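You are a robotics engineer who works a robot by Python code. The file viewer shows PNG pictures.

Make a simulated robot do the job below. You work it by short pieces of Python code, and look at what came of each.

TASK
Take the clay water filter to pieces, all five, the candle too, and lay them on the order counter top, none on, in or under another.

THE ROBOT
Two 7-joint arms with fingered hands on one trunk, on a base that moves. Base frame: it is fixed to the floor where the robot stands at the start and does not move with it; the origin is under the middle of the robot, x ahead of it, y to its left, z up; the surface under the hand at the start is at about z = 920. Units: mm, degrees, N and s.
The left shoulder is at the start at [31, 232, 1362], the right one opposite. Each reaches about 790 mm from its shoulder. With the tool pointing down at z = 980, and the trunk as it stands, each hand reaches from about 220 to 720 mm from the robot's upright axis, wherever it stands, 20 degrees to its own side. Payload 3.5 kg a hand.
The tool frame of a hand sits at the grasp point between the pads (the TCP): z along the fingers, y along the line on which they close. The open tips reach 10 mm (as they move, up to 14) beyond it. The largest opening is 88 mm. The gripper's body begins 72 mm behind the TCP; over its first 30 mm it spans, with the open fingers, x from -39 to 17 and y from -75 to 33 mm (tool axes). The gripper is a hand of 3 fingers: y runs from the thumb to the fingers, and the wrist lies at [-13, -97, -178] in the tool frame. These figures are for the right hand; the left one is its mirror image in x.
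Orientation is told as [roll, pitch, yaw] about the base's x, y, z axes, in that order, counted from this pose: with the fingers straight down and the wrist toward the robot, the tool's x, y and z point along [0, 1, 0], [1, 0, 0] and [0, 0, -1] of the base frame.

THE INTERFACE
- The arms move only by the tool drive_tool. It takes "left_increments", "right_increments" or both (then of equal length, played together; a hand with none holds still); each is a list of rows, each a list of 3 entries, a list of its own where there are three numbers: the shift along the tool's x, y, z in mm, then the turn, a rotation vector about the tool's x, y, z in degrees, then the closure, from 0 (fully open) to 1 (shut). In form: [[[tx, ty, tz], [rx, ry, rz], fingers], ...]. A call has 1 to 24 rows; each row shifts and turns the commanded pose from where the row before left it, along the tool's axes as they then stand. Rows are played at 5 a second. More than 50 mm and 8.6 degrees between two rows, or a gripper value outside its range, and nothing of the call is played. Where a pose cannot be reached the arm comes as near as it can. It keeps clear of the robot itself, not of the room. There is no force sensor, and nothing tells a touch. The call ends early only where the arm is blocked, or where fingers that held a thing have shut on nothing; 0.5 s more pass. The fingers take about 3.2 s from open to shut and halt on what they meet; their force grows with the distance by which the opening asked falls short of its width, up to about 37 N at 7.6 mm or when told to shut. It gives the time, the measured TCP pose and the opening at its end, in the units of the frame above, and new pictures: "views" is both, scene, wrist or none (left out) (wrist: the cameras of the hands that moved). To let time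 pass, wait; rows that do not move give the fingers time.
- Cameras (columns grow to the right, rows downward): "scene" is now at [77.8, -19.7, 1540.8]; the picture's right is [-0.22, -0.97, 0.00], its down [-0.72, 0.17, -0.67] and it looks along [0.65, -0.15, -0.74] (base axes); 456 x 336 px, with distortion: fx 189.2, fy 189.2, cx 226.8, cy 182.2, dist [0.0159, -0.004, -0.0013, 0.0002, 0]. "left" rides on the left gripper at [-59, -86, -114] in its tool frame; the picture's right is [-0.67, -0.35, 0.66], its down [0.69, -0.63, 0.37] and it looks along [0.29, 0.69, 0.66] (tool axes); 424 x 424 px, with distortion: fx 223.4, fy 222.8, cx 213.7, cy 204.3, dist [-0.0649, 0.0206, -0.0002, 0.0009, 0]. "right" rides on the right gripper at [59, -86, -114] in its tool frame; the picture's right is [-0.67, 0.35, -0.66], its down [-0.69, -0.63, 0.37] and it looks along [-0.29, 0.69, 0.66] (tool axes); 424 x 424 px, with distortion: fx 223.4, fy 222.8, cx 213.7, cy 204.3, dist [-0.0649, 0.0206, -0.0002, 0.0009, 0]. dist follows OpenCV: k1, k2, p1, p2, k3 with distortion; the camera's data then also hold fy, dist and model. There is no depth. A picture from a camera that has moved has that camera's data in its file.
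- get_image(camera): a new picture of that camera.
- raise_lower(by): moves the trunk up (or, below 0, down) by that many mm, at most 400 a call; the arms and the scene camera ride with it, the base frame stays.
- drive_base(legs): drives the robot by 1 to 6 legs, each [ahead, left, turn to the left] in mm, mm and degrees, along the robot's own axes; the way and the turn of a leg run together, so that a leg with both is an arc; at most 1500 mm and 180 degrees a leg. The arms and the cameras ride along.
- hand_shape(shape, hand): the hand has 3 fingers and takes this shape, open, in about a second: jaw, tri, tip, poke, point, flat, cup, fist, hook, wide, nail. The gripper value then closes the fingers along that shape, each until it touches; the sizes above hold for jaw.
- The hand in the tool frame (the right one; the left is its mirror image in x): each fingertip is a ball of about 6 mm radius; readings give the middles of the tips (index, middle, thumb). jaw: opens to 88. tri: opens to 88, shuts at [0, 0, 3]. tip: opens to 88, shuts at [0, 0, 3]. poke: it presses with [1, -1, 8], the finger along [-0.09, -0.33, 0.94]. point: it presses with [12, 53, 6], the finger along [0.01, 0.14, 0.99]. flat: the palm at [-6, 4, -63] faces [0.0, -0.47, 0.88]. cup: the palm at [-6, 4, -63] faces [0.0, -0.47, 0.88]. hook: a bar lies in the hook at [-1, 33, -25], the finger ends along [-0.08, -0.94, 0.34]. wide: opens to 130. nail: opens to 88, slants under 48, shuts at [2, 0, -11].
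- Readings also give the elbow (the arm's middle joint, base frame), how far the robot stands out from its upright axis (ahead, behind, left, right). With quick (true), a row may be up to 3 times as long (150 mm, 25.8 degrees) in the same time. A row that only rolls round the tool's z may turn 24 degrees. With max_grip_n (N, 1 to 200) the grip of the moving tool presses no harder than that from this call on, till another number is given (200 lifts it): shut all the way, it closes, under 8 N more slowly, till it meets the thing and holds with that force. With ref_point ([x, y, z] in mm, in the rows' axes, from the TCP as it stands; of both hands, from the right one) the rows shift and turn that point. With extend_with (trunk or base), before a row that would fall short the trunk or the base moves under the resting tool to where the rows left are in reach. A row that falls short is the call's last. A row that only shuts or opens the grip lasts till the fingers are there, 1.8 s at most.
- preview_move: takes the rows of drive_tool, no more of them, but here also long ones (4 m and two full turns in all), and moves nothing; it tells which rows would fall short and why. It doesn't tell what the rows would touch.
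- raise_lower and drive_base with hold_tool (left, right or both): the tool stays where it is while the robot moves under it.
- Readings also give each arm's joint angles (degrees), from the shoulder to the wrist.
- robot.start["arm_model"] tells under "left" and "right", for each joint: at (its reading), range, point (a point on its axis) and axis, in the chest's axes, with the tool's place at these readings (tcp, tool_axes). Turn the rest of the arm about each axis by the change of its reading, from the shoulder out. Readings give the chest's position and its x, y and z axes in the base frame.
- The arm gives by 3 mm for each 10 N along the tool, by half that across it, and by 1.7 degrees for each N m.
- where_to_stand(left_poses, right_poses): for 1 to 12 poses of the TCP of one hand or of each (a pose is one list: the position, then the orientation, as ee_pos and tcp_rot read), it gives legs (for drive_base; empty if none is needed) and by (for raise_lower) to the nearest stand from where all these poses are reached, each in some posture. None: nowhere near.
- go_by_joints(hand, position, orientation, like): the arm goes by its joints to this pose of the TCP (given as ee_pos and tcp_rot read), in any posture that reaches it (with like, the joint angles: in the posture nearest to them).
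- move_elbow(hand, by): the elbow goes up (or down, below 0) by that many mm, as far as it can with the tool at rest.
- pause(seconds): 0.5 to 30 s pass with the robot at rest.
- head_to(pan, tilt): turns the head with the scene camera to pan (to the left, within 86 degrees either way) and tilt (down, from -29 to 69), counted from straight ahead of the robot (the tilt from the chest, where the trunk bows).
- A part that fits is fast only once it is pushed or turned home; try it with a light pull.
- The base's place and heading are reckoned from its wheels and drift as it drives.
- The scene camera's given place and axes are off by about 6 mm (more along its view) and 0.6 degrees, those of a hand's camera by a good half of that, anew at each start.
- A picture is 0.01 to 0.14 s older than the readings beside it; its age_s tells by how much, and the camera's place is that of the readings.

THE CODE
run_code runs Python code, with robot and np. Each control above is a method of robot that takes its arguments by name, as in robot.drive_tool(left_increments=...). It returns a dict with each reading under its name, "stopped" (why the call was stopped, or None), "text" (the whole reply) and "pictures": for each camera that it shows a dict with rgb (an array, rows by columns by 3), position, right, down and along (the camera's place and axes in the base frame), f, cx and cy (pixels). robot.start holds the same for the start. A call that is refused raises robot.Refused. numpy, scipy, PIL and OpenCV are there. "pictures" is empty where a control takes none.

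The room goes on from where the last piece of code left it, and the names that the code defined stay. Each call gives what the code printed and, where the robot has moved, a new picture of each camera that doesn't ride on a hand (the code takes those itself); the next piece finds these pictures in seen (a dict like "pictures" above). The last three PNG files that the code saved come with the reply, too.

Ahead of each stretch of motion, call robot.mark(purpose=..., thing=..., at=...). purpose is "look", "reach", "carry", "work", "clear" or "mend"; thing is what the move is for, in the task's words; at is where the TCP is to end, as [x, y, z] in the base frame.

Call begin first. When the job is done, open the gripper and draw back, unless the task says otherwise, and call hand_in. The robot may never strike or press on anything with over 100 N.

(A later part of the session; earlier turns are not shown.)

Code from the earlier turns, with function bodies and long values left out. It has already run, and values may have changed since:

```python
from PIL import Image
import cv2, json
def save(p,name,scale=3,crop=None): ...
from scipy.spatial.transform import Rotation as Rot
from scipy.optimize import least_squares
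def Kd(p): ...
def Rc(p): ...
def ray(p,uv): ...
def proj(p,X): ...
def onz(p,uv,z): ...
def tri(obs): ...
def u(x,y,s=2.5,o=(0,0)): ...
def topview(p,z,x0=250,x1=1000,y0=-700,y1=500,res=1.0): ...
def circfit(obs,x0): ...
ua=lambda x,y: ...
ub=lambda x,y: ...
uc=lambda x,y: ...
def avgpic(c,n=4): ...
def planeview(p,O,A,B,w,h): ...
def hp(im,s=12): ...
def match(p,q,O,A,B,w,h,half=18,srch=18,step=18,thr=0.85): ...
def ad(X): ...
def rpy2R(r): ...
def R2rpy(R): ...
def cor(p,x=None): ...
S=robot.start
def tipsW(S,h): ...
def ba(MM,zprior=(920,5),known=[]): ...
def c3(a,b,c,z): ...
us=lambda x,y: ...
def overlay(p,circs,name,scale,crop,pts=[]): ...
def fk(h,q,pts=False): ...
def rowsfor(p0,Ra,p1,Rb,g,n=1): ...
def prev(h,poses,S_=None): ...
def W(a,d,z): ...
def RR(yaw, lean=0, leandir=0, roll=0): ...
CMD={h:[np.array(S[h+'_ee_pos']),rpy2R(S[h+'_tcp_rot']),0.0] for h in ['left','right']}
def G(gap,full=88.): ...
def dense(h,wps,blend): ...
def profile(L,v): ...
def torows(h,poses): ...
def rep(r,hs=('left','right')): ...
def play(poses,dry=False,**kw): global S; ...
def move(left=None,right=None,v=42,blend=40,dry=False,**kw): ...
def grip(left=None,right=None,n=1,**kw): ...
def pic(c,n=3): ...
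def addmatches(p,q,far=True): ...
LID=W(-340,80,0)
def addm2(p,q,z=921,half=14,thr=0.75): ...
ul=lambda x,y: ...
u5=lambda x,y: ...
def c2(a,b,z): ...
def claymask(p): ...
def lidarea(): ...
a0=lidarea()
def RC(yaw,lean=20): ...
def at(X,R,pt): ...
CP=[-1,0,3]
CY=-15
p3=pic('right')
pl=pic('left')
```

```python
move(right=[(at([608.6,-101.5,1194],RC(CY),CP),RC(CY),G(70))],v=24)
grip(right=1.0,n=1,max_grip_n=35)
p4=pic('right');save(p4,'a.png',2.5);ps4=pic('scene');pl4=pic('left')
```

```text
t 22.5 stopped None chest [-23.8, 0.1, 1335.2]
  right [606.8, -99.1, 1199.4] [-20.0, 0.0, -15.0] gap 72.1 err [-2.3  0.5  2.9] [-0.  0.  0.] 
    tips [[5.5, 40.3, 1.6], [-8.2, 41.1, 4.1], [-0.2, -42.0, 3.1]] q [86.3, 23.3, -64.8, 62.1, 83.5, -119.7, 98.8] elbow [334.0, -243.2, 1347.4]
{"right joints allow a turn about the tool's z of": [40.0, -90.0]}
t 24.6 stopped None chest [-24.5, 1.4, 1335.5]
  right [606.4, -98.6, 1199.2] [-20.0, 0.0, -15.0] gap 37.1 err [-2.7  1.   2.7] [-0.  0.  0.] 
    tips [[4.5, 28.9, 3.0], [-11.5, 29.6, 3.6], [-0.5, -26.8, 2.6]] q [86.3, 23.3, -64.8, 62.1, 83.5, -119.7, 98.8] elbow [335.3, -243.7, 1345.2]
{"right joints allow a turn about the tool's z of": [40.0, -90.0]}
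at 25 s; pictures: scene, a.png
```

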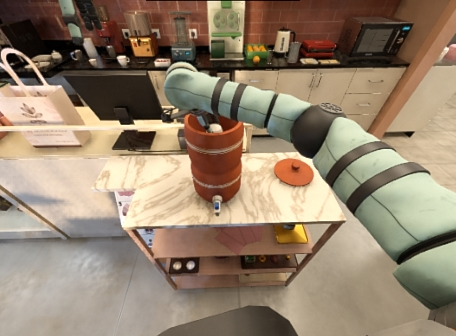

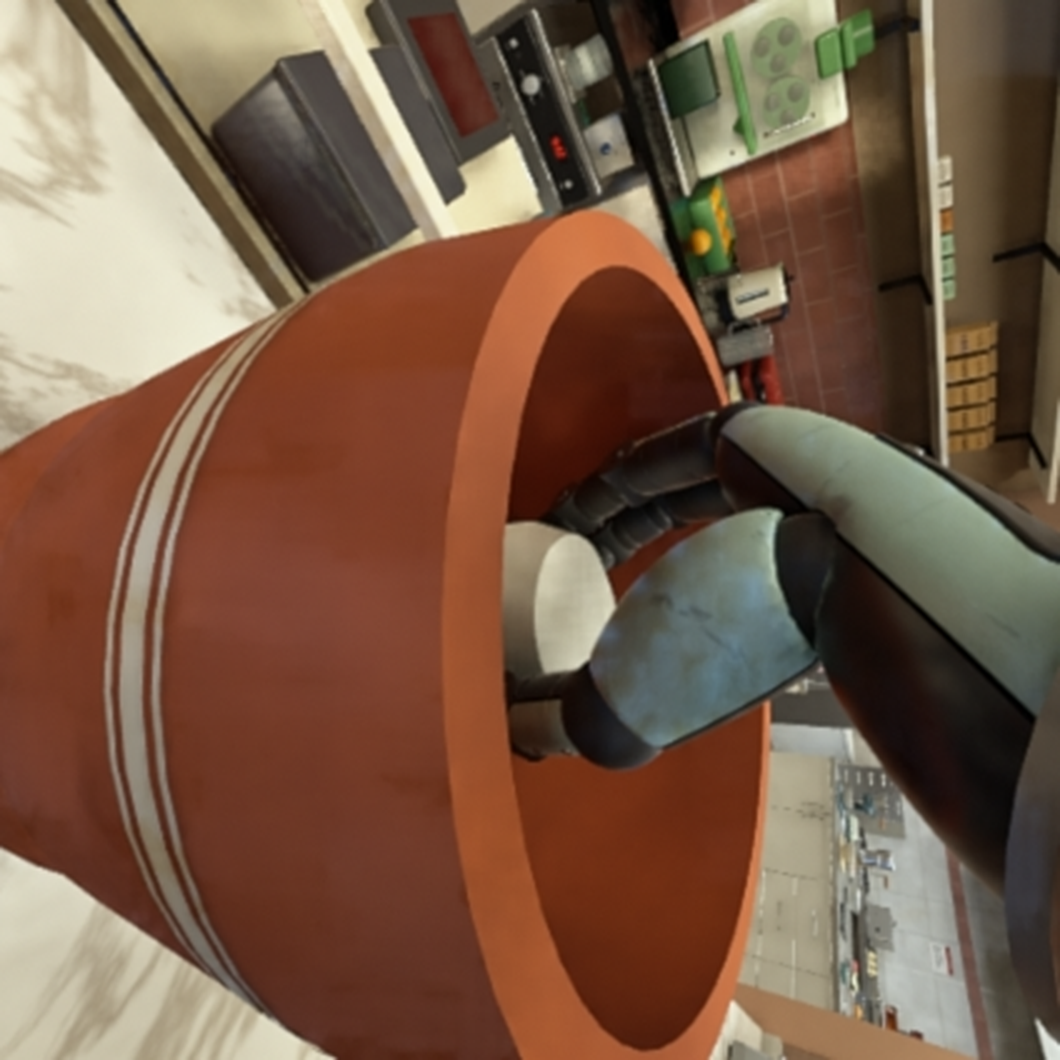

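```python
robot.mark(purpose='work',thing='candle',at=[607,-99,1225])
move(right=[(CMD['right'][0]+[0,0,6],None)],v=3)
p5=pic('right');ps5=pic('scene');pl5=pic('left')
def side(ps_,name,scale=2,crop=None):
    ims=[Image.fromarray(p['rgb']) for p in ps_]
    if crop: ims=[i.crop(crop) for i in ims]
    Image.fromarray(np.hstack([np.array(i.resize((int(i.width*scale),int(i.height*scale)),Image.LANCZOS)) for i in ims])).save(name)
def diff(a,b,name,scale=2.5,crop=None):
    save({'rgb':np.clip(128+2*(a['rgb'].astype(int)-b['rgb']),0,255).astype(np.uint8)},name,scale,crop)
save(p5,'a.png',2.5);diff(p4,p5,'b.png',2)
```

```text
t 25.4 stopped None chest [-22.2, -0.3, 1334.8]
  right [608.2, -97.1, 1200.8] [-20.1, 0.2, -14.8] gap 33.3 err [-0.9  2.5 -1.7] [-0.   0.2  0.2] 
    tips [[5.6, 28.0, 3.6], [-10.4, 28.2, 2.9], [1.1, -26.8, 3.0]] q [86.4, 23.5, -64.6, 62.5, 84.0, -120.2, 99.1] elbow [336.7, -243.7, 1347.0]
{"right joints allow a turn about the tool's z of": [40.0, -90.0]}
at 25 s; pictures: scene, a.png, b.png
```

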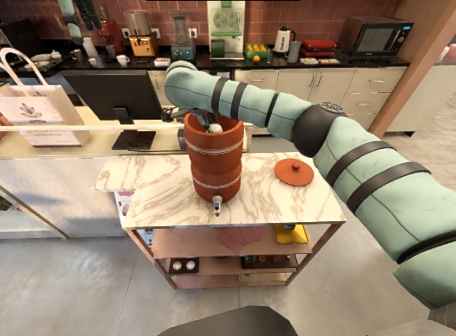

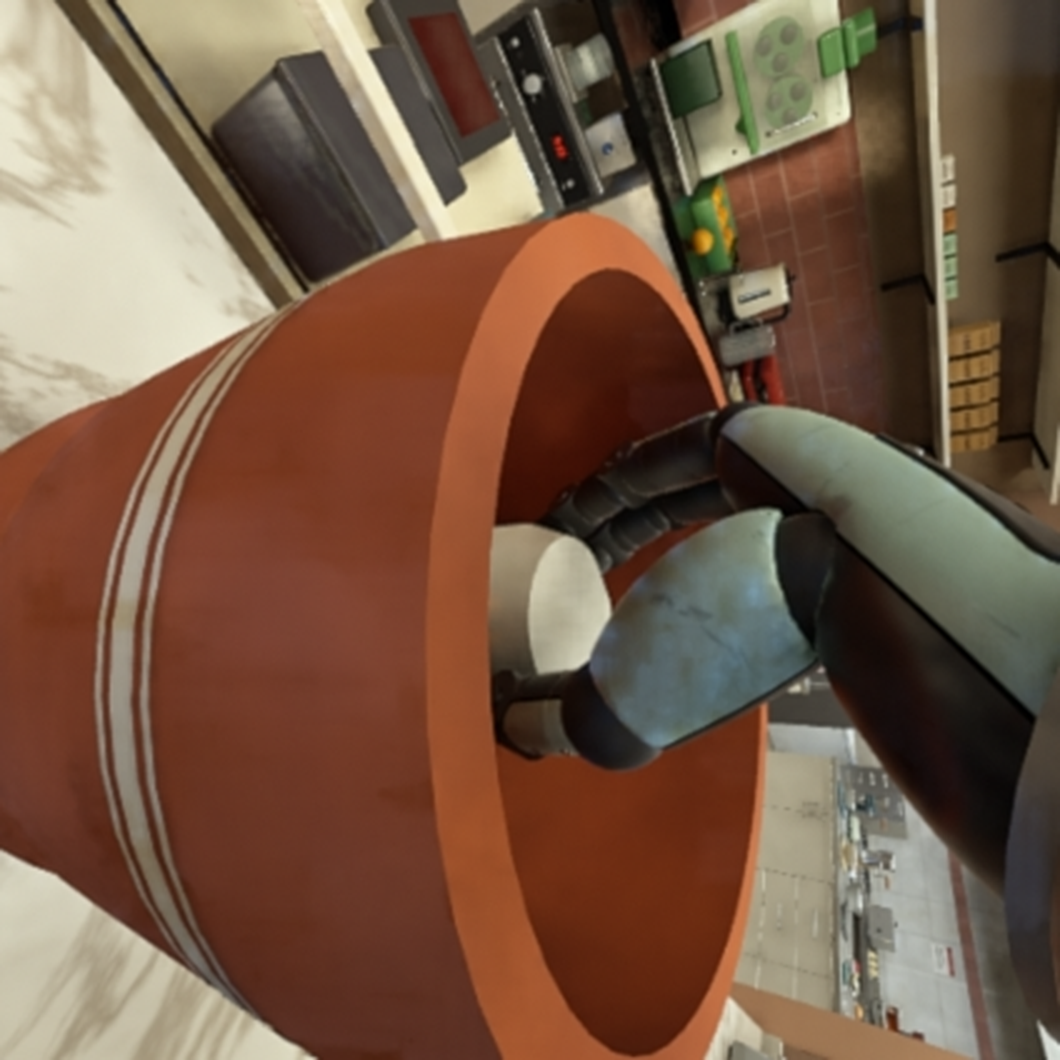

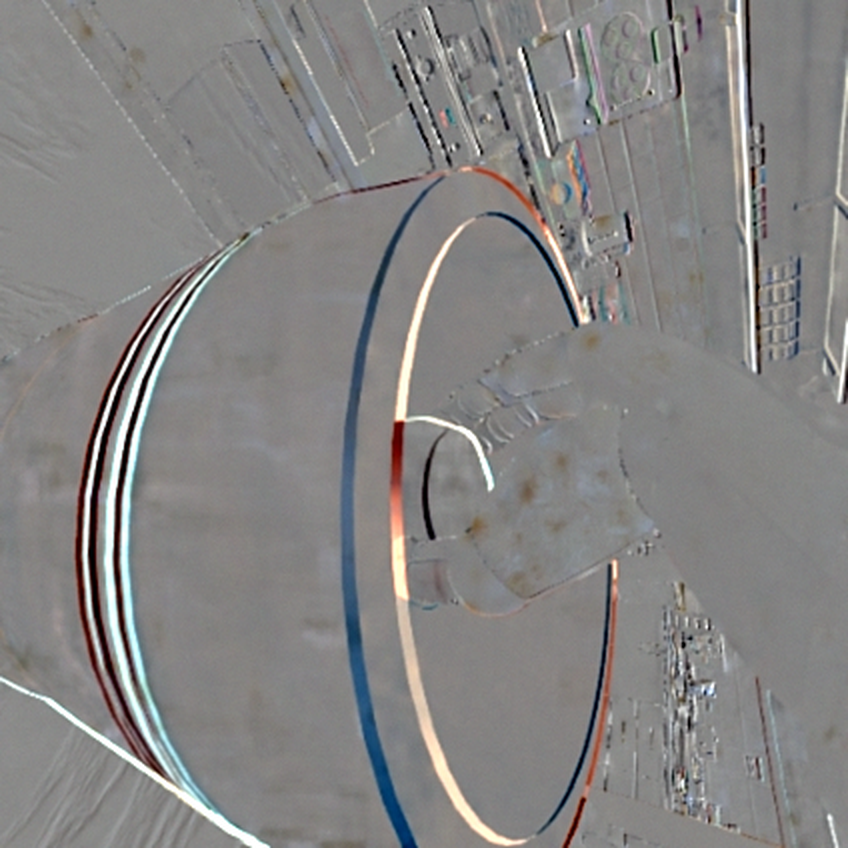

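```python
def twist(h,O,axis,deg,shift=0,step=6,**kw):
    p,R,g=CMD[h];axis=np.array(axis,float);O=np.array(O,float);poses=[]
    for t in profile(abs(deg),step):
        Q_=Rot.from_rotvec(axis*np.radians(deg*t)).as_matrix();poses.append((O+Q_@(p-O)+axis*shift*t,Q_@R,g))
    return play({h:poses},**kw)
AX=[608.8,-101,0]
twist('right',AX,[0,0,1],16,shift=-2,step=5)
p6=pic('right');save(p6,'a.png',2.5);ps6=pic('scene');side([ps4,ps6],'b.png',5,(160,90,270,230))
```

```text
t 26.6 stopped None chest [-22.0, -0.7, 1335.3]
  right [607.8, -97.4, 1201.2] [-20.2, 0.2, 0.6] gap 34.8 err [-0.9  2.2  0.7] [-0.2  0.2 -0.4] 
    tips [[5.2, 30.0, 3.2], [-9.9, 28.4, 4.3], [4.8, -26.4, 2.9]] q [83.3, 29.0, -62.8, 72.1, 78.9, -110.2, 83.5] elbow [331.1, -276.7, 1338.2]
{"right joints allow a turn about the tool's z of": [60.0, -80.0]}
at 27 s; pictures: scene, a.png, b.png
```

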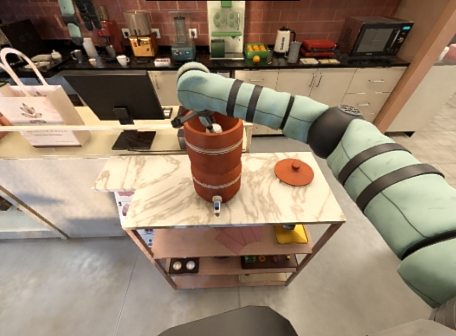

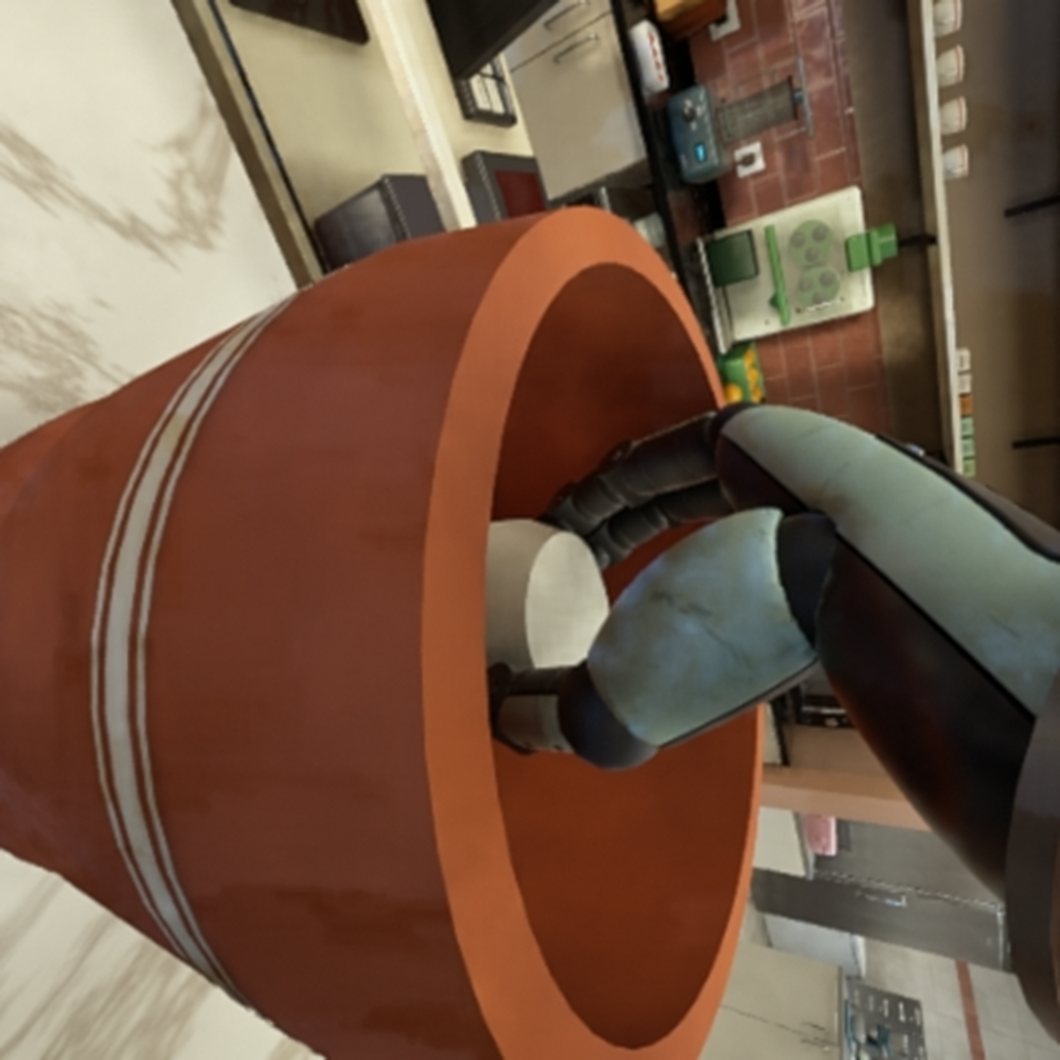

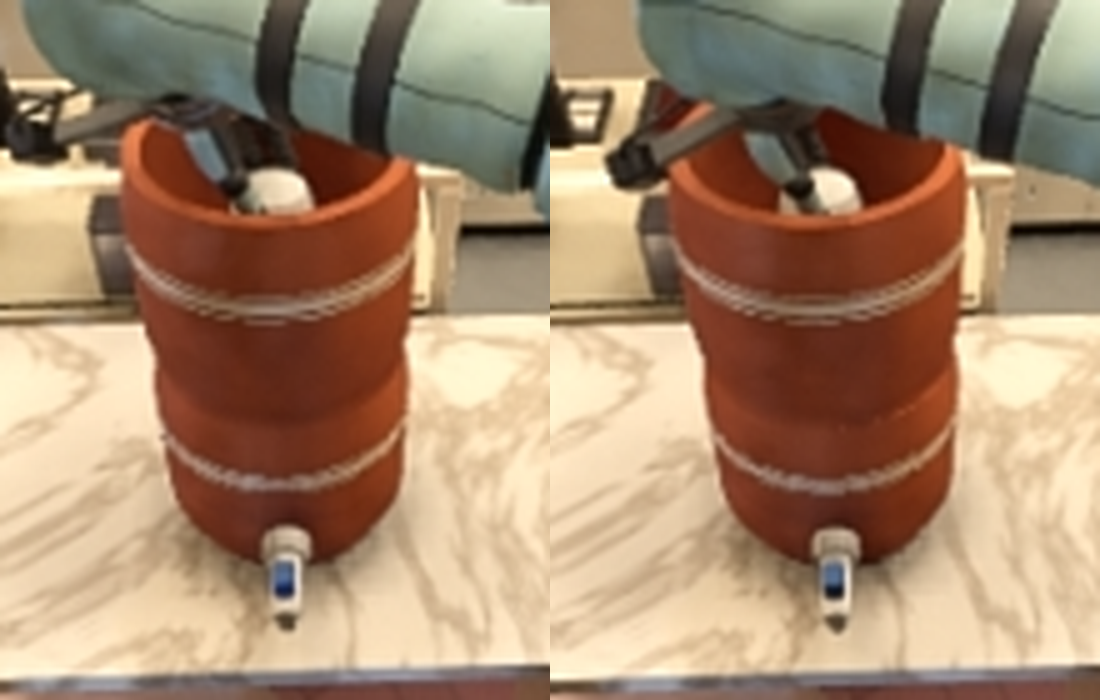

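```python
def sample(p,X):
    uv=proj(p,X.reshape(-1,3)).reshape(X.shape[:2]+(2,)).astype('f')
    return cv2.remap(p['rgb'].astype('f'),uv[...,0],uv[...,1],cv2.INTER_CUBIC)
def enh(a,s=12,k=25):
    g=np.log(a.mean(2)+5);g=cv2.GaussianBlur(g,(0,0),1.5)-cv2.GaussianBlur(g,(0,0),s);return np.clip(128+g*k*100,0,255).astype(np.uint8)
def unwrap(p,c=(607.5,-99.7),a0=60,a1=190,z0=1150,z1=1245):
    A,Z=np.meshgrid(np.radians(np.arange(a0,a1,.2)),np.arange(z1,z0,-.4));r=np.interp(Z,[1095,1150,1190,1215,1246],[86,94,95,93,87])
    return sample(p,np.stack([c[0]+r*np.cos(A),c[1]+r*np.sin(A),Z],-1))
Image.fromarray(np.vstack([enh(unwrap(p),20,15) for p in (p4,p5,p6)])).save('a.png')
def ctop(p,z=1214):
    I,J=np.meshgrid(np.arange(-30,30,.15),np.arange(-30,30,.15));return sample(p,np.stack([607.5-J,-99.7-I,z+0*I],-1))
p6b=pic('right',10)
Image.fromarray(np.hstack([enh(ctop(p),14,50) for p in (p3,p5,p6b)])).save('b.png')
```

```text
code21:6: RuntimeWarning: invalid value encountered in log
  g=np.log(a.mean(2)+5);g=cv2.GaussianBlur(g,(0,0),1.5)-cv2.GaussianBlur(g,(0,0),s);return np.clip(128+g*k*100,0,255).astype(np.uint8)
code21:6: RuntimeWarning: invalid value encountered in cast
  g=np.log(a.mean(2)+5);g=cv2.GaussianBlur(g,(0,0),1.5)-cv2.GaussianBlur(g,(0,0),s);return np.clip(128+g*k*100,0,255).astype(np.uint8)
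at 27 s; pictures: a.png, b.png
```

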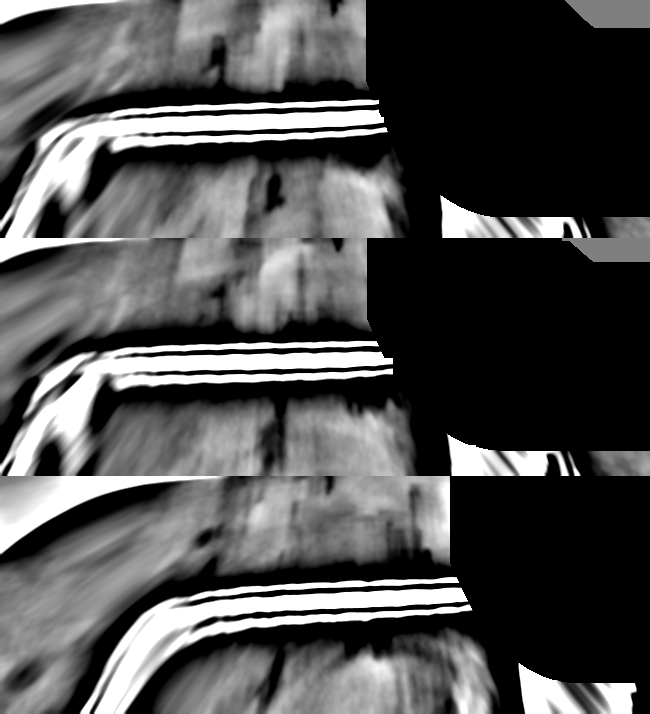

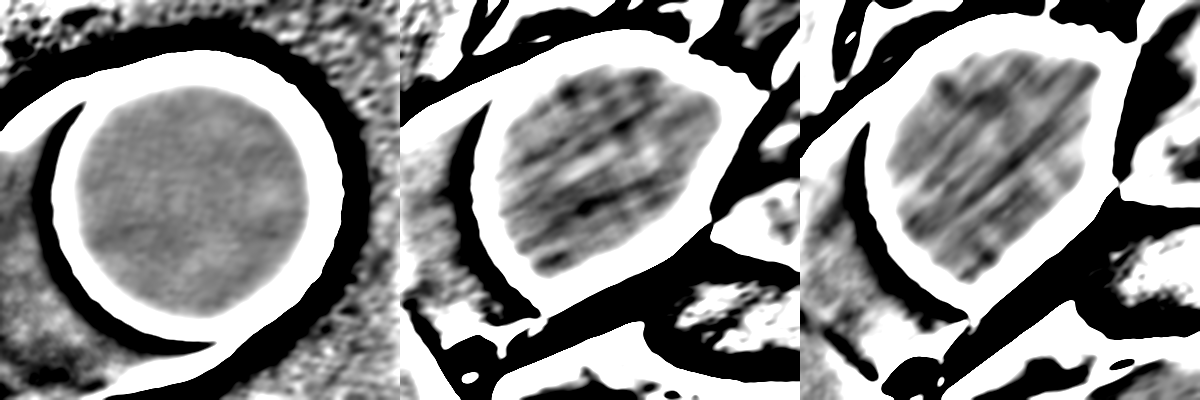

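```python
twist('right',AX,[0,0,1],35,shift=0,step=7)
p7=pic('right');save(p7,'a.png',2);ps7=pic('scene');side([ps4,ps7],'b.png',5,(160,90,270,230))
def enh(a,s=12,k=25):
    g=np.log(np.clip(a.mean(2),0,None)+5);g=cv2.GaussianBlur(g,(0,0),1.5)-cv2.GaussianBlur(g,(2*int(3*s)+1,1),s);return np.clip(128+g*k*100,0,255).astype(np.uint8)
Image.fromarray(np.vstack([enh(unwrap(p,a0=80,a1=220),20,15) for p in (p5,p6,p7)])).save('c.png')
```

```text
t 28.3 stopped None chest [-22.2, -0.2, 1334.4]
  right [606.8, -99.9, 1199.1] [-20.2, 0.0, 35.5] gap 34.8 err [-1.1 -0.  -1.4] [-0.2 -0.1 -0.5] 
    tips [[6.8, 28.6, 3.0], [-8.9, 28.3, 3.8], [1.1, -26.5, 1.8]] q [75.9, 38.5, -56.2, 82.9, 76.5, -85.6, 40.9] elbow [315.2, -333.0, 1320.1]
{"right joints allow a turn about the tool's z of": [120.0, -70.0]}
at 28 s; pictures: scene, a.png, b.png, c.png
```

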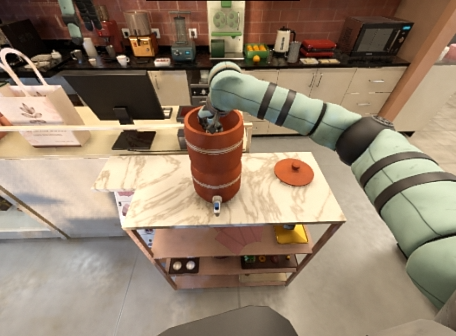

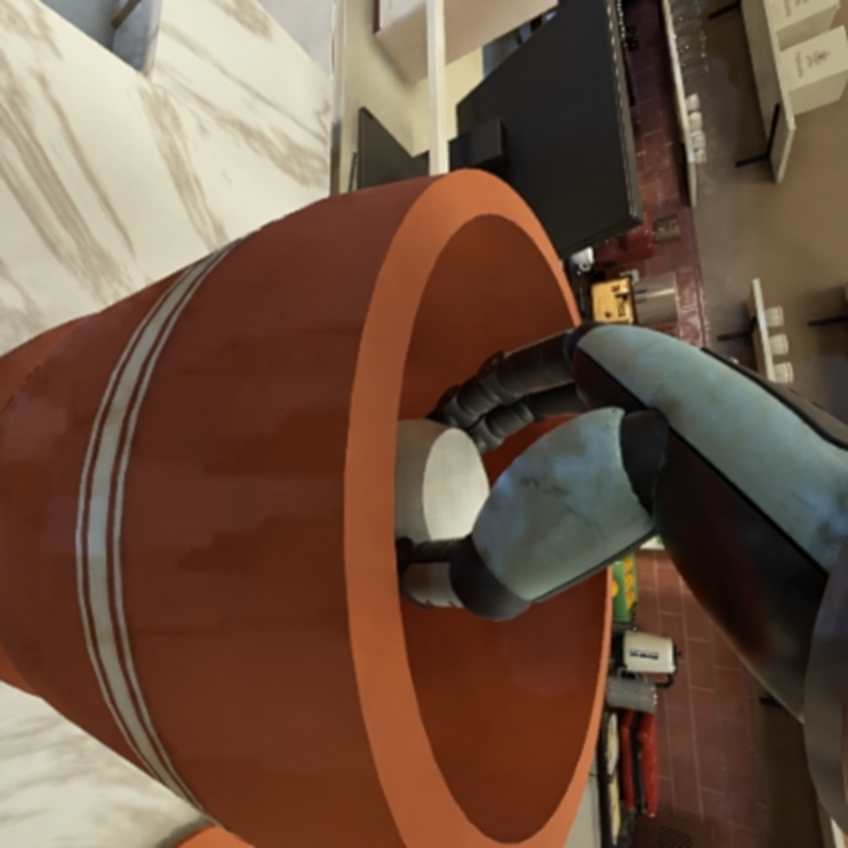

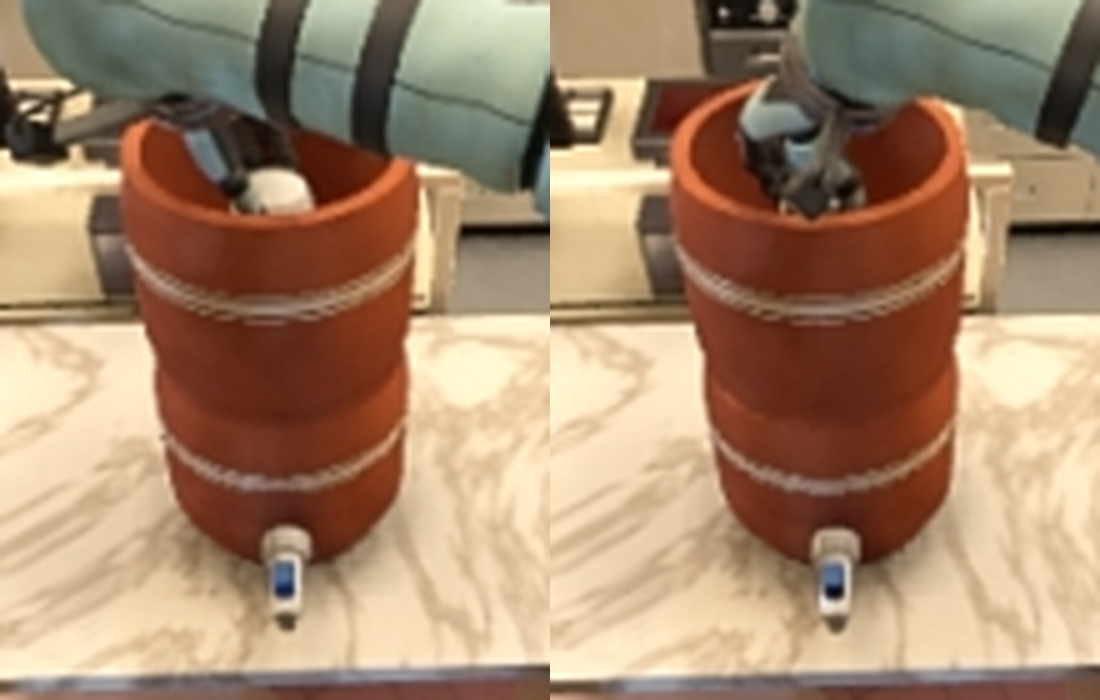

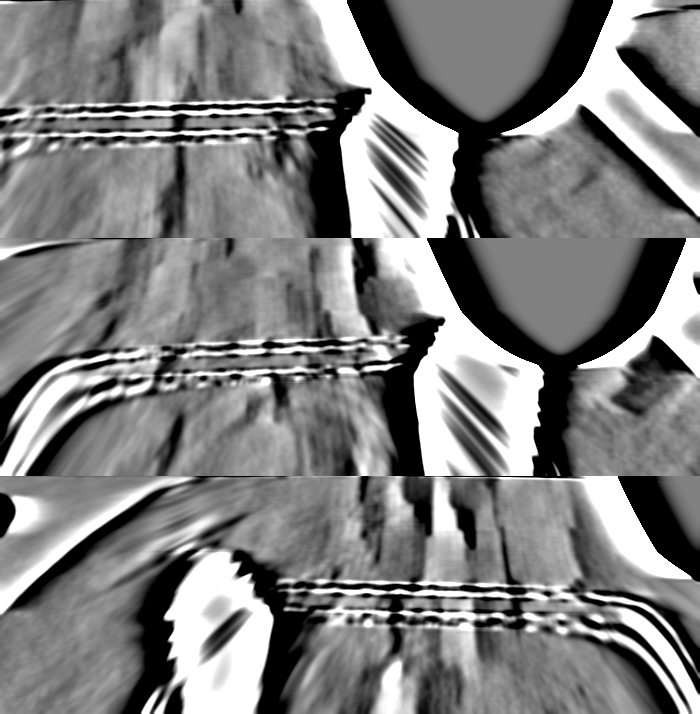

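```python
twist('right',AX,[0,0,1],45,shift=0.5,step=7)
p8=pic('right');save(p8,'a.png',2);ps8=pic('scene');pl8=pic('left');save(pl8,'b.png',5,(250,30,424,250))
Image.fromarray(np.vstack([enh(unwrap(p,a0=120,a1=260),20,15) for p in (p6,p7,p8)])).save('c.png')
```

```text
t 30.4 stopped None chest [-22.1, -1.6, 1335.0]
  right [606.5, -100.1, 1199.0] [-20.1, -0.4, 80.5] gap 34.8 err [-0.9  0.7 -2. ] [ 0.4 -0.2 -0.5] 
    tips [[6.8, 28.6, 3.0], [-8.9, 28.3, 3.8], [0.0, -26.8, 1.9]] q [70.5, 38.9, -44.7, 72.4, 105.4, -78.0, -25.4] elbow [307.4, -348.2, 1300.8]
{"right joints allow a turn about the tool's z of": [180.0, -50.0]}
at 30 s; pictures: scene, a.png, b.png, c.png
```

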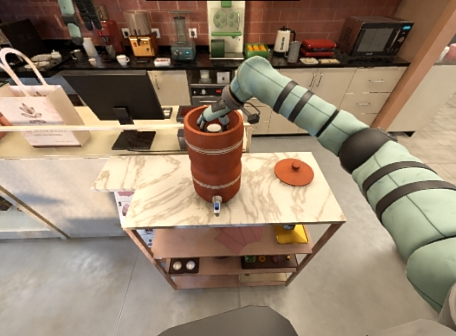

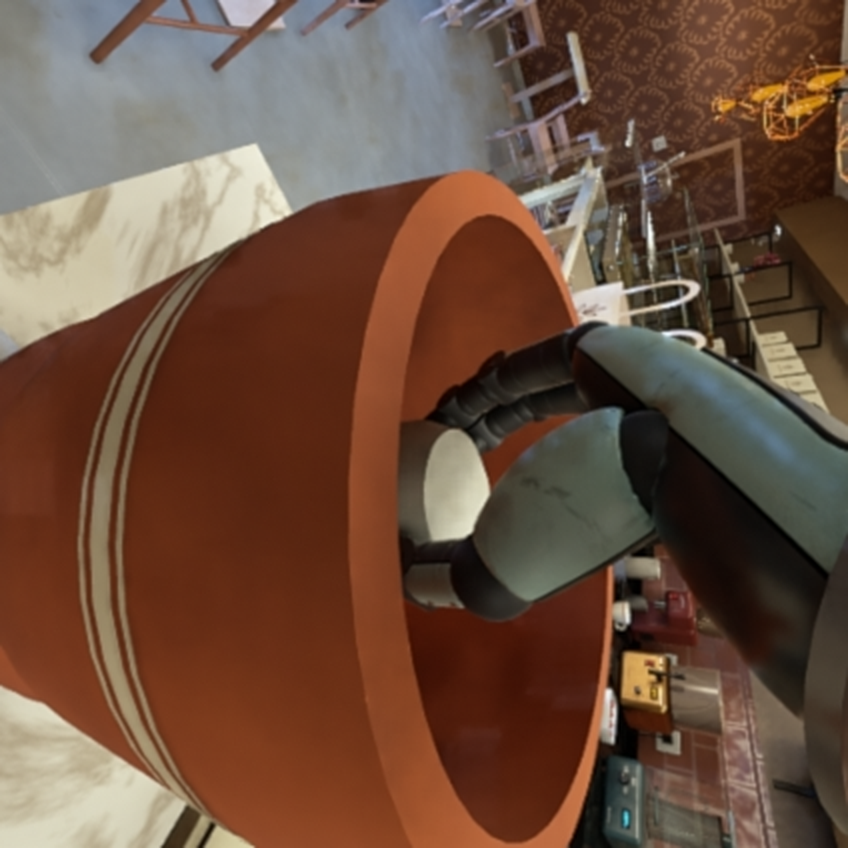

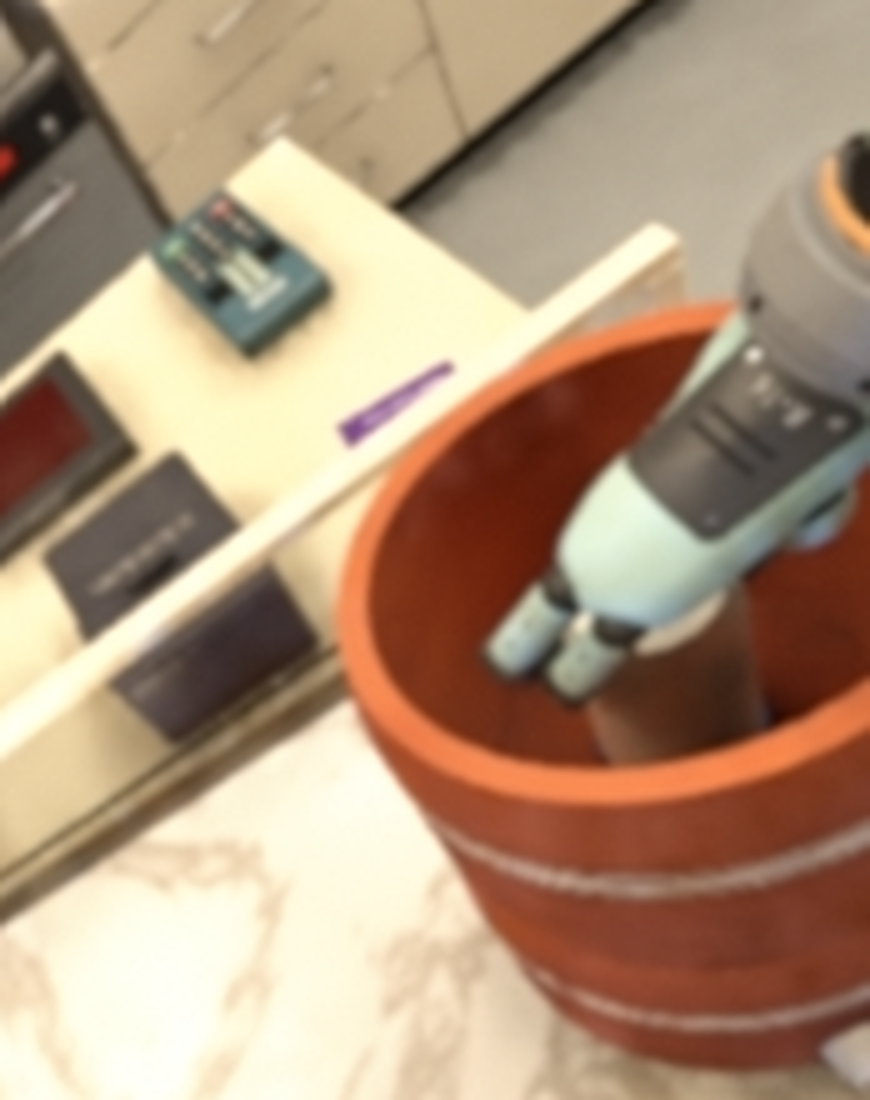

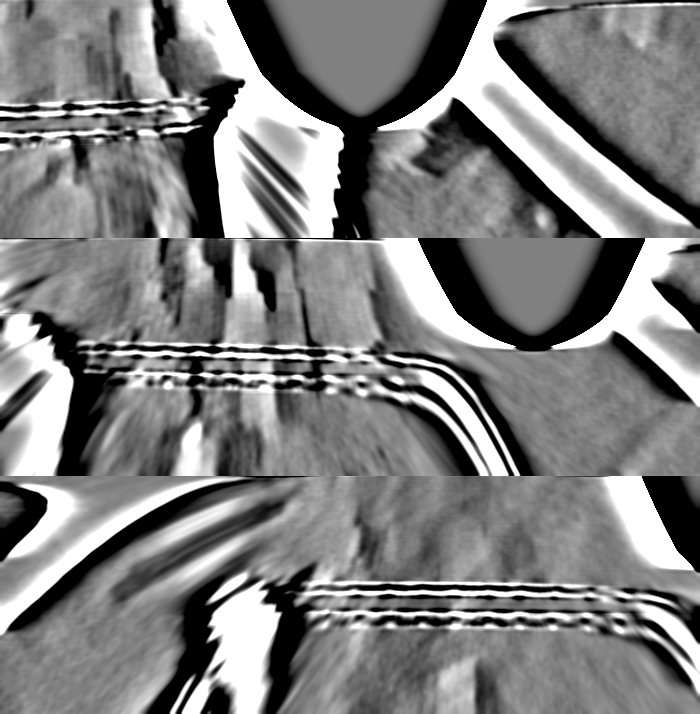

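```python
def edgefit(p,c,r,angs,w=3.0,sign=None,iters=3,freeR=False,chan=None,fixz=False):
    c=np.array(c,float)
    for it in range(iters):
        A,D=np.meshgrid(np.radians(angs),np.arange(-w,w+.01,.1),indexing='ij')
        X=np.stack([c[0]+(r+D)*np.cos(A),c[1]+(r+D)*np.sin(A),c[2]+0*A],-1)
        g=sample(p,X);g=g.mean(2) if chan is None else g@np.array(chan);d=np.gradient(cv2.GaussianBlur(g.astype('f'),(9,1),2),axis=1)
        d=d*sign if sign else abs(d);k=d.argmax(1);ok=(k>1)&(k<d.shape[1]-2)
        uv=proj(p,X[np.arange(len(k)),k][ok]);rs=np.array([ray(p,q)[1] for q in uv]);o=np.array(p['position'])
        def res(x):
            Y=o+rs*((x[2]-o[2])/rs[:,2])[:,None];return np.r_[np.hypot(Y[:,0]-x[0],Y[:,1]-x[1])-x[3],(x[3]-r)*(0 if freeR else 100),(x[2]-c[2])*(100 if fixz else 0)]
        s=least_squares(res,np.r_[c,r],loss='soft_l1',f_scale=.3);c=s.x[:3];r=s.x[3]
    return np.round(s.x,2),round(float(np.median(abs(s.fun))),2),int(ok.sum())
np.set_printoptions(precision=2,suppress=True)
print(edgefit(p3,[607,-99,1247],76,np.arange(30,200,4),sign=1),edgefit(p3,[607,-99,1247],87,np.arange(50,180,4),sign=-1,freeR=True,fixz=True),edgefit(p3,[607,-99,1214],22,np.arange(0,360,8),sign=-1,freeR=True,fixz=True))
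for p,y in ((p4,-15),(p5,-15),(p6,1),(p7,36),(p8,81)):
    a=edgefit(p,[607,-99,1247],76,np.r_[np.arange(10,250,4)]+y,sign=1)
    b=edgefit(p,[607,-99,1214],21.3,np.arange(-30,180,5)+y,sign=-1)
    # candle top height where its ray meets the pot's axis
    o=np.array(p['position']);v=b[0][:3]-o;t=((a[0][:2]-o[:2])@v[:2])/(v[:2]@v[:2])
    print(y,a,b,'top-rim',(o+t*v)-a[0][:3])
np.set_printoptions(precision=1,suppress=True)
```

```text
(array([ 606.32,  -96.26, 1247.49,   76.  ]), 0.02, 43) (array([ 606.32,  -96.08, 1247.  ,   85.73]), 0.11, 33) (array([ 607.97,  -99.03, 1214.  ,   21.52]), 0.1, 45)
-15 (array([ 608.11,  -96.78, 1247.6 ,   76.  ]), 0.14, 60) (array([ 608.58,  -97.92, 1216.69,   21.3 ]), 0.12, 42) top-rim [ -0.09  -0.05 -30.27]
-15 (array([ 607.3 ,  -96.7 , 1247.79,   76.  ]), 0.12, 60) (array([ 608.12,  -98.02, 1216.74,   21.3 ]), 0.14, 42) top-rim [  0.12   0.06 -30.22]
1 (array([ 606.96,  -96.25, 1248.33,   76.  ]), 0.14, 60) (array([ 607.92,  -96.87, 1217.66,   21.3 ]), 0.13, 42) top-rim [  0.21   0.19 -30.07]
36 (array([ 603.86, -100.17, 1247.31,   76.  ]), 0.08, 60) (array([ 605.65, -100.55, 1216.05,   21.3 ]), 0.1, 42) top-rim [  0.01   0.02 -30.29]
81 (array([ 604.48, -101.98, 1248.26,   76.  ]), 0.21, 60) (array([ 605.51, -101.62, 1217.47,   21.3 ]), 0.11, 42) top-rim [  0.13  -0.21 -30.23]
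at 30 s; pictures: none, as the robot has not moved
```

```python
twist('right',AX,[0,0,1],22,shift=0,step=7)
p9=pic('right');save(p9,'a.png',2)
def toprim(p,y,dz=0):
    a=edgefit(p,[605,-101,1247],76,np.r_[np.arange(10,250,4)]+y,sign=1)
    b=edgefit(p,[605,-101,1216+dz],21.3,np.arange(-30,180,5)+y,sign=-1)
    o=np.array(p['position']);v=b[0][:3]-o;t=((a[0][:2]-o[:2])@v[:2])/(v[:2]@v[:2])
    print(y,a,b,'top-rim',(o+t*v)-a[0][:3])
toprim(p9,103)
```

```text
t 31.8 stopped None chest [-22.3, -1.4, 1335.0]
  right [606.4, -100.4, 1199.0] [-20.2, -0.3, 102.8] gap 34.7 err [-1.  1. -2.] [ 0.3 -0.1 -0.2] 
    tips [[6.8, 28.6, 3.0], [-8.9, 28.3, 3.8], [0.0, -26.8, 1.9]] q [72.9, 33.5, -39.9, 56.8, 122.9, -93.0, -51.3] elbow [318.9, -321.9, 1303.7]
{"right joints allow a turn about the tool's z of": [200.0, -30.0]}
103 (array([ 605.6, -104.1, 1245.9,   76. ]), 0.24, 60) (array([ 606.4, -103.5, 1215.2,   21.3]), 0.12, 42) top-rim [  0.2  -0.1 -30.2]
at 32 s; pictures: scene, a.png
```

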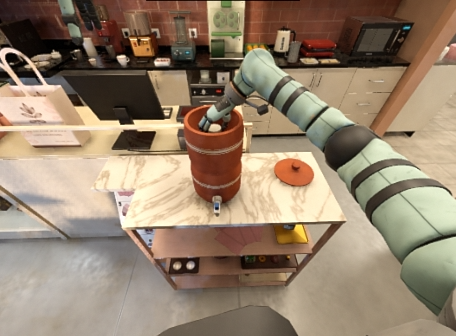

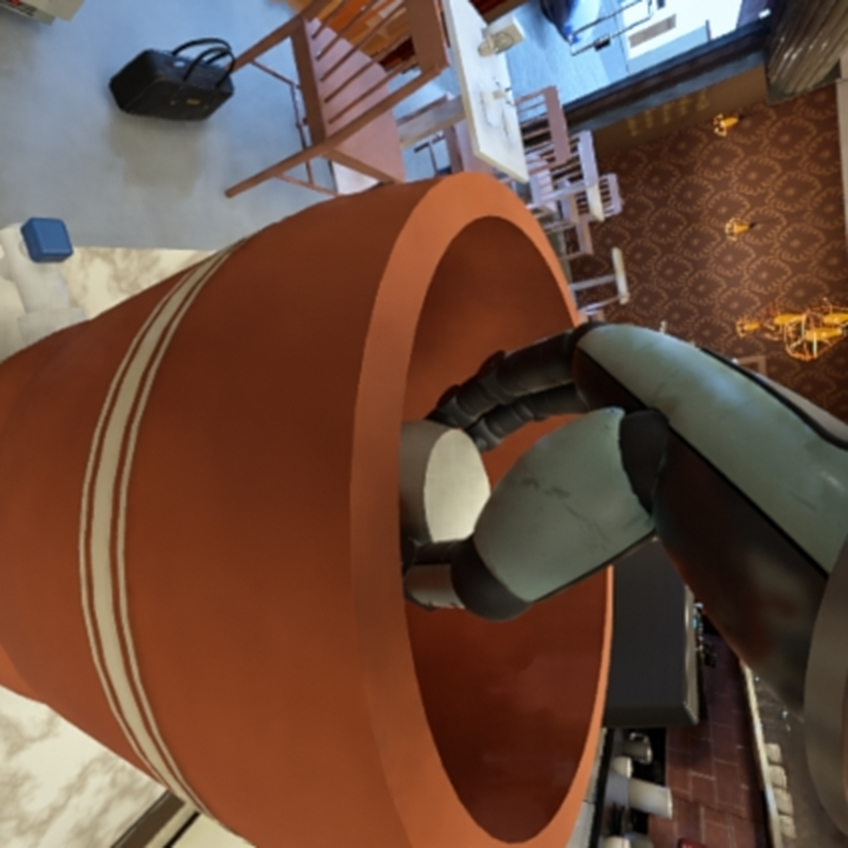

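```python
pl9=pic('left')
move(right=[(CMD['right'][0]+[0,0,6],None)],v=2)
p10=pic('right');save(p10,'a.png',2);pl10=pic('left');diff(pl9,pl10,'b.png',5,(250,30,424,250))
toprim(p10,103)
```

```text
t 33.1 stopped None chest [-21.8, -1.7, 1335.6]
  right [607.9, -101.0, 1203.2] [-20.0, -0.1, 102.8] gap 34.2 err [ 0.5  0.4 -3.8] [ 0.1  0.  -0.2] 
    tips [[6.7, 28.1, 2.8], [-8.9, 28.3, 3.8], [1.1, -26.1, 2.9]] q [73.4, 33.6, -39.9, 56.7, 123.2, -93.7, -51.0] elbow [319.5, -318.9, 1309.4]
{"right joints allow a turn about the tool's z of": [200.0, -30.0]}
103 (array([ 606.7, -101.4, 1247.9,   76. ]), 0.51, 59) (array([ 608. , -103.5, 1218.2,   21.3]), 0.13, 42) top-rim [  1.8  -1.3 -30.2]
at 33 s; pictures: scene, a.png, b.png
```

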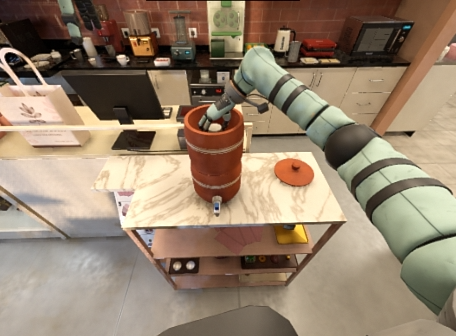

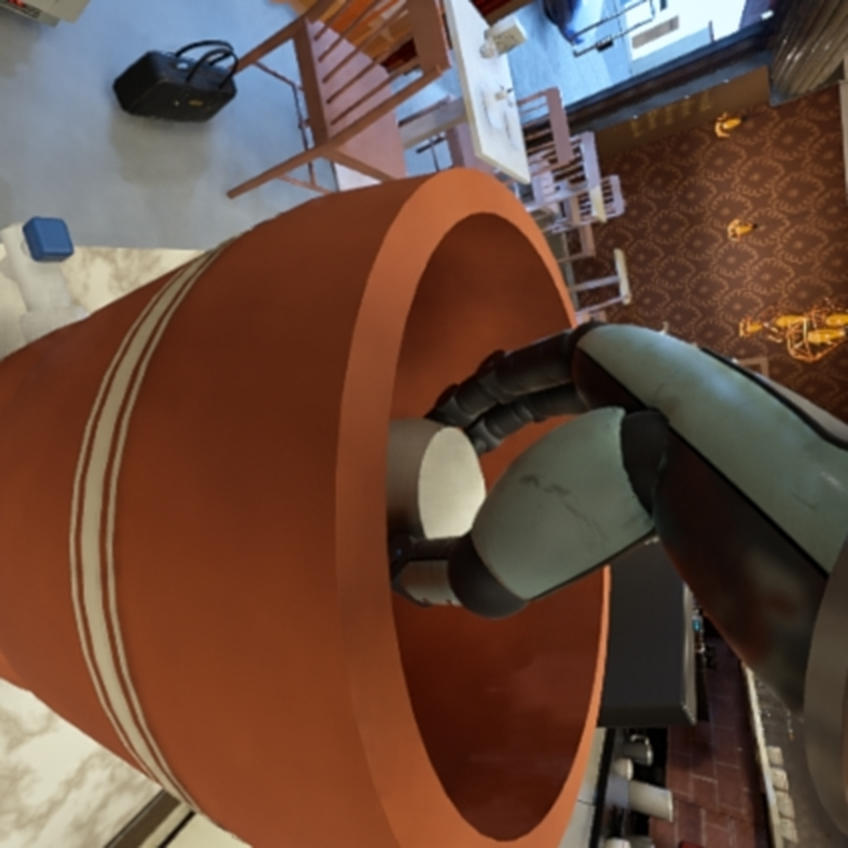

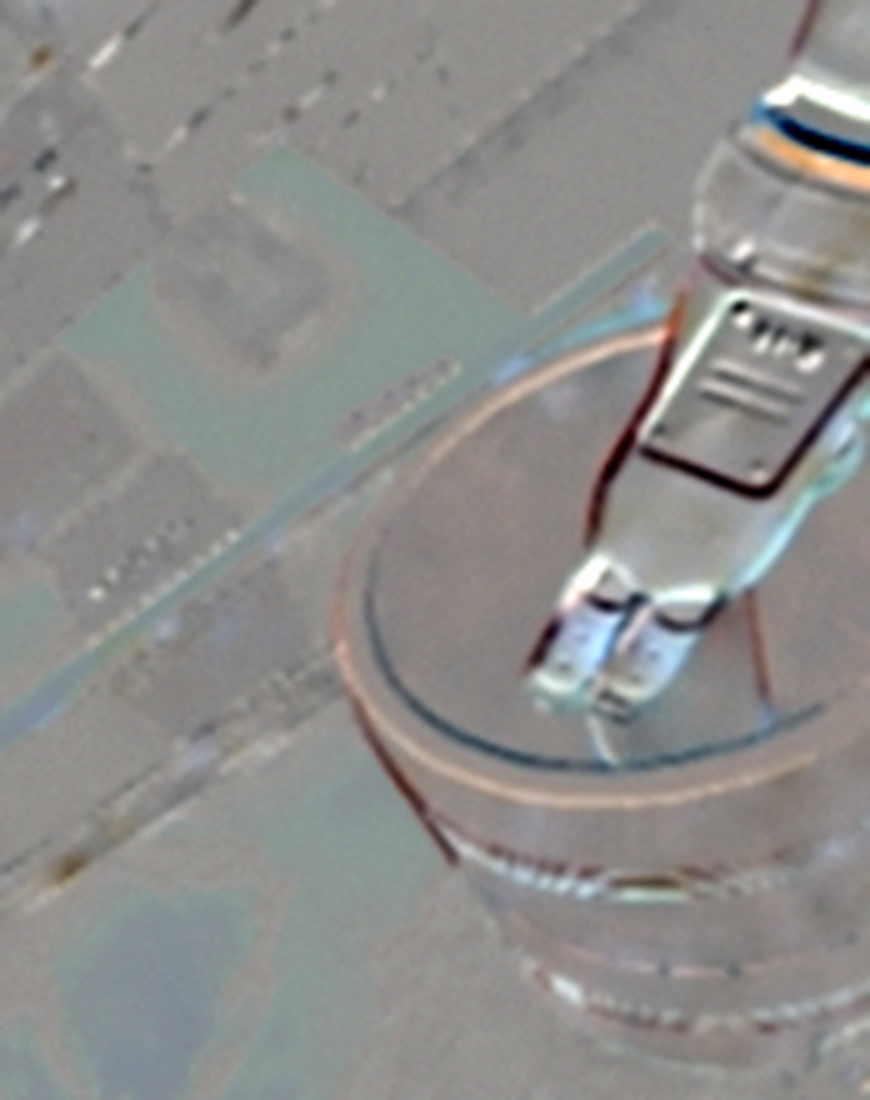

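```python
move(right=[(CMD['right'][0]+[0,0,-8],None)],v=3)
p11=pic('right')
def rimdev(p,y,r=76,sign=1,z=1247):
    a=edgefit(p,[606,-100,z],r,np.r_[np.arange(70,190,2)]+y,sign=sign,w=4)[0]
    angs=np.arange(70,190,.25)+y
    A,D=np.meshgrid(np.radians(angs),np.arange(-2,2.01,.05),indexing='ij')
    g=sample(p,np.stack([a[0]+(r+D)*np.cos(A),a[1]+(r+D)*np.sin(A),a[2]+0*A],-1)).mean(2)
    d=np.clip(np.gradient(g,axis=1)*sign,0,None)**2;e=(d*D).sum(1)/d.sum(1)
    e-=np.polyval(np.polyfit(angs-y-130,e,6),angs-y-130);return angs,e
img=np.full((900,1000,3),255,np.uint8)
for i,(p,y) in enumerate(((p4,-15),(p5,-14.8),(p6,0.6),(p7,35.5),(p8,80.5),(p9,102.8),(p11,102.8))):
    a,e=rimdev(p,y)
    Ns=np.arange(16,100);F=np.array([(e*np.exp(-1j*n*np.radians(a-y-130))).mean() for n in Ns]);k=abs(F).argmax()
    print(y,Ns[k],round(abs(F[k]),3),[(n,round(float(abs(F[n-16])),3),round(float(np.degrees(np.angle(F[n-16]))/n),2)) for n in (32,40,48,64)])
    cv2.polylines(img,[np.stack([(a-y-70)*8+20,70+i*120-e*150],1).astype(np.int32)],False,(0,0,0))
Image.fromarray(img).save('a.png')
```

```text
t 34.2 stopped None chest [-22.9, -1.8, 1335.2]
  right [606.7, -100.8, 1199.0] [-20.3, -0.2, 102.7] gap 33.9 err [-0.7  0.6  0. ] [ 0.3 -0.2 -0.3] 
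    tips [[6.4, 28.3, 3.4], [-8.9, 28.3, 3.8], [1.5, -28.1, 2.8]] q [72.9, 33.4, -39.8, 56.8, 122.7, -93.1, -51.4] elbow [318.3, -317.3, 1305.6]
{"right joints allow a turn about the tool's z of": [200.0, -30.0]}
-15 56 0.038 [(32, 0.012, 3.63), (40, 0.007, -2.04), (48, 0.023, -2.5), (64, 0.023, -1.18)]
-14.8 55 0.039 [(32, 0.029, -5.52), (40, 0.015, -4.31), (48, 0.017, -2.81), (64, 0.006, 2.12)]
0.6 19 0.048 [(32, 0.034, 1.28), (40, 0.026, 1.14), (48, 0.021, 1.1), (64, 0.013, 1.5)]
35.5 56 0.026 [(32, 0.007, -5.4), (40, 0.004, 2.94), (48, 0.002, 1.83), (64, 0.005, 0.34)]
80.5 29 0.024 [(32, 0.011, -2.91), (40, 0.005, 4.35), (48, 0.006, -2.17), (64, 0.004, 2.71)]
102.8 20 0.025 [(32, 0.008, 2.4), (40, 0.019, 2.3), (48, 0.007, 0.62), (64, 0.011, 0.55)]
102.8 57 0.03 [(32, 0.018, -4.25), (40, 0.005, -3.26), (48, 0.013, -1.53), (64, 0.013, -0.17)]
at 34 s; pictures: scene, a.png
```

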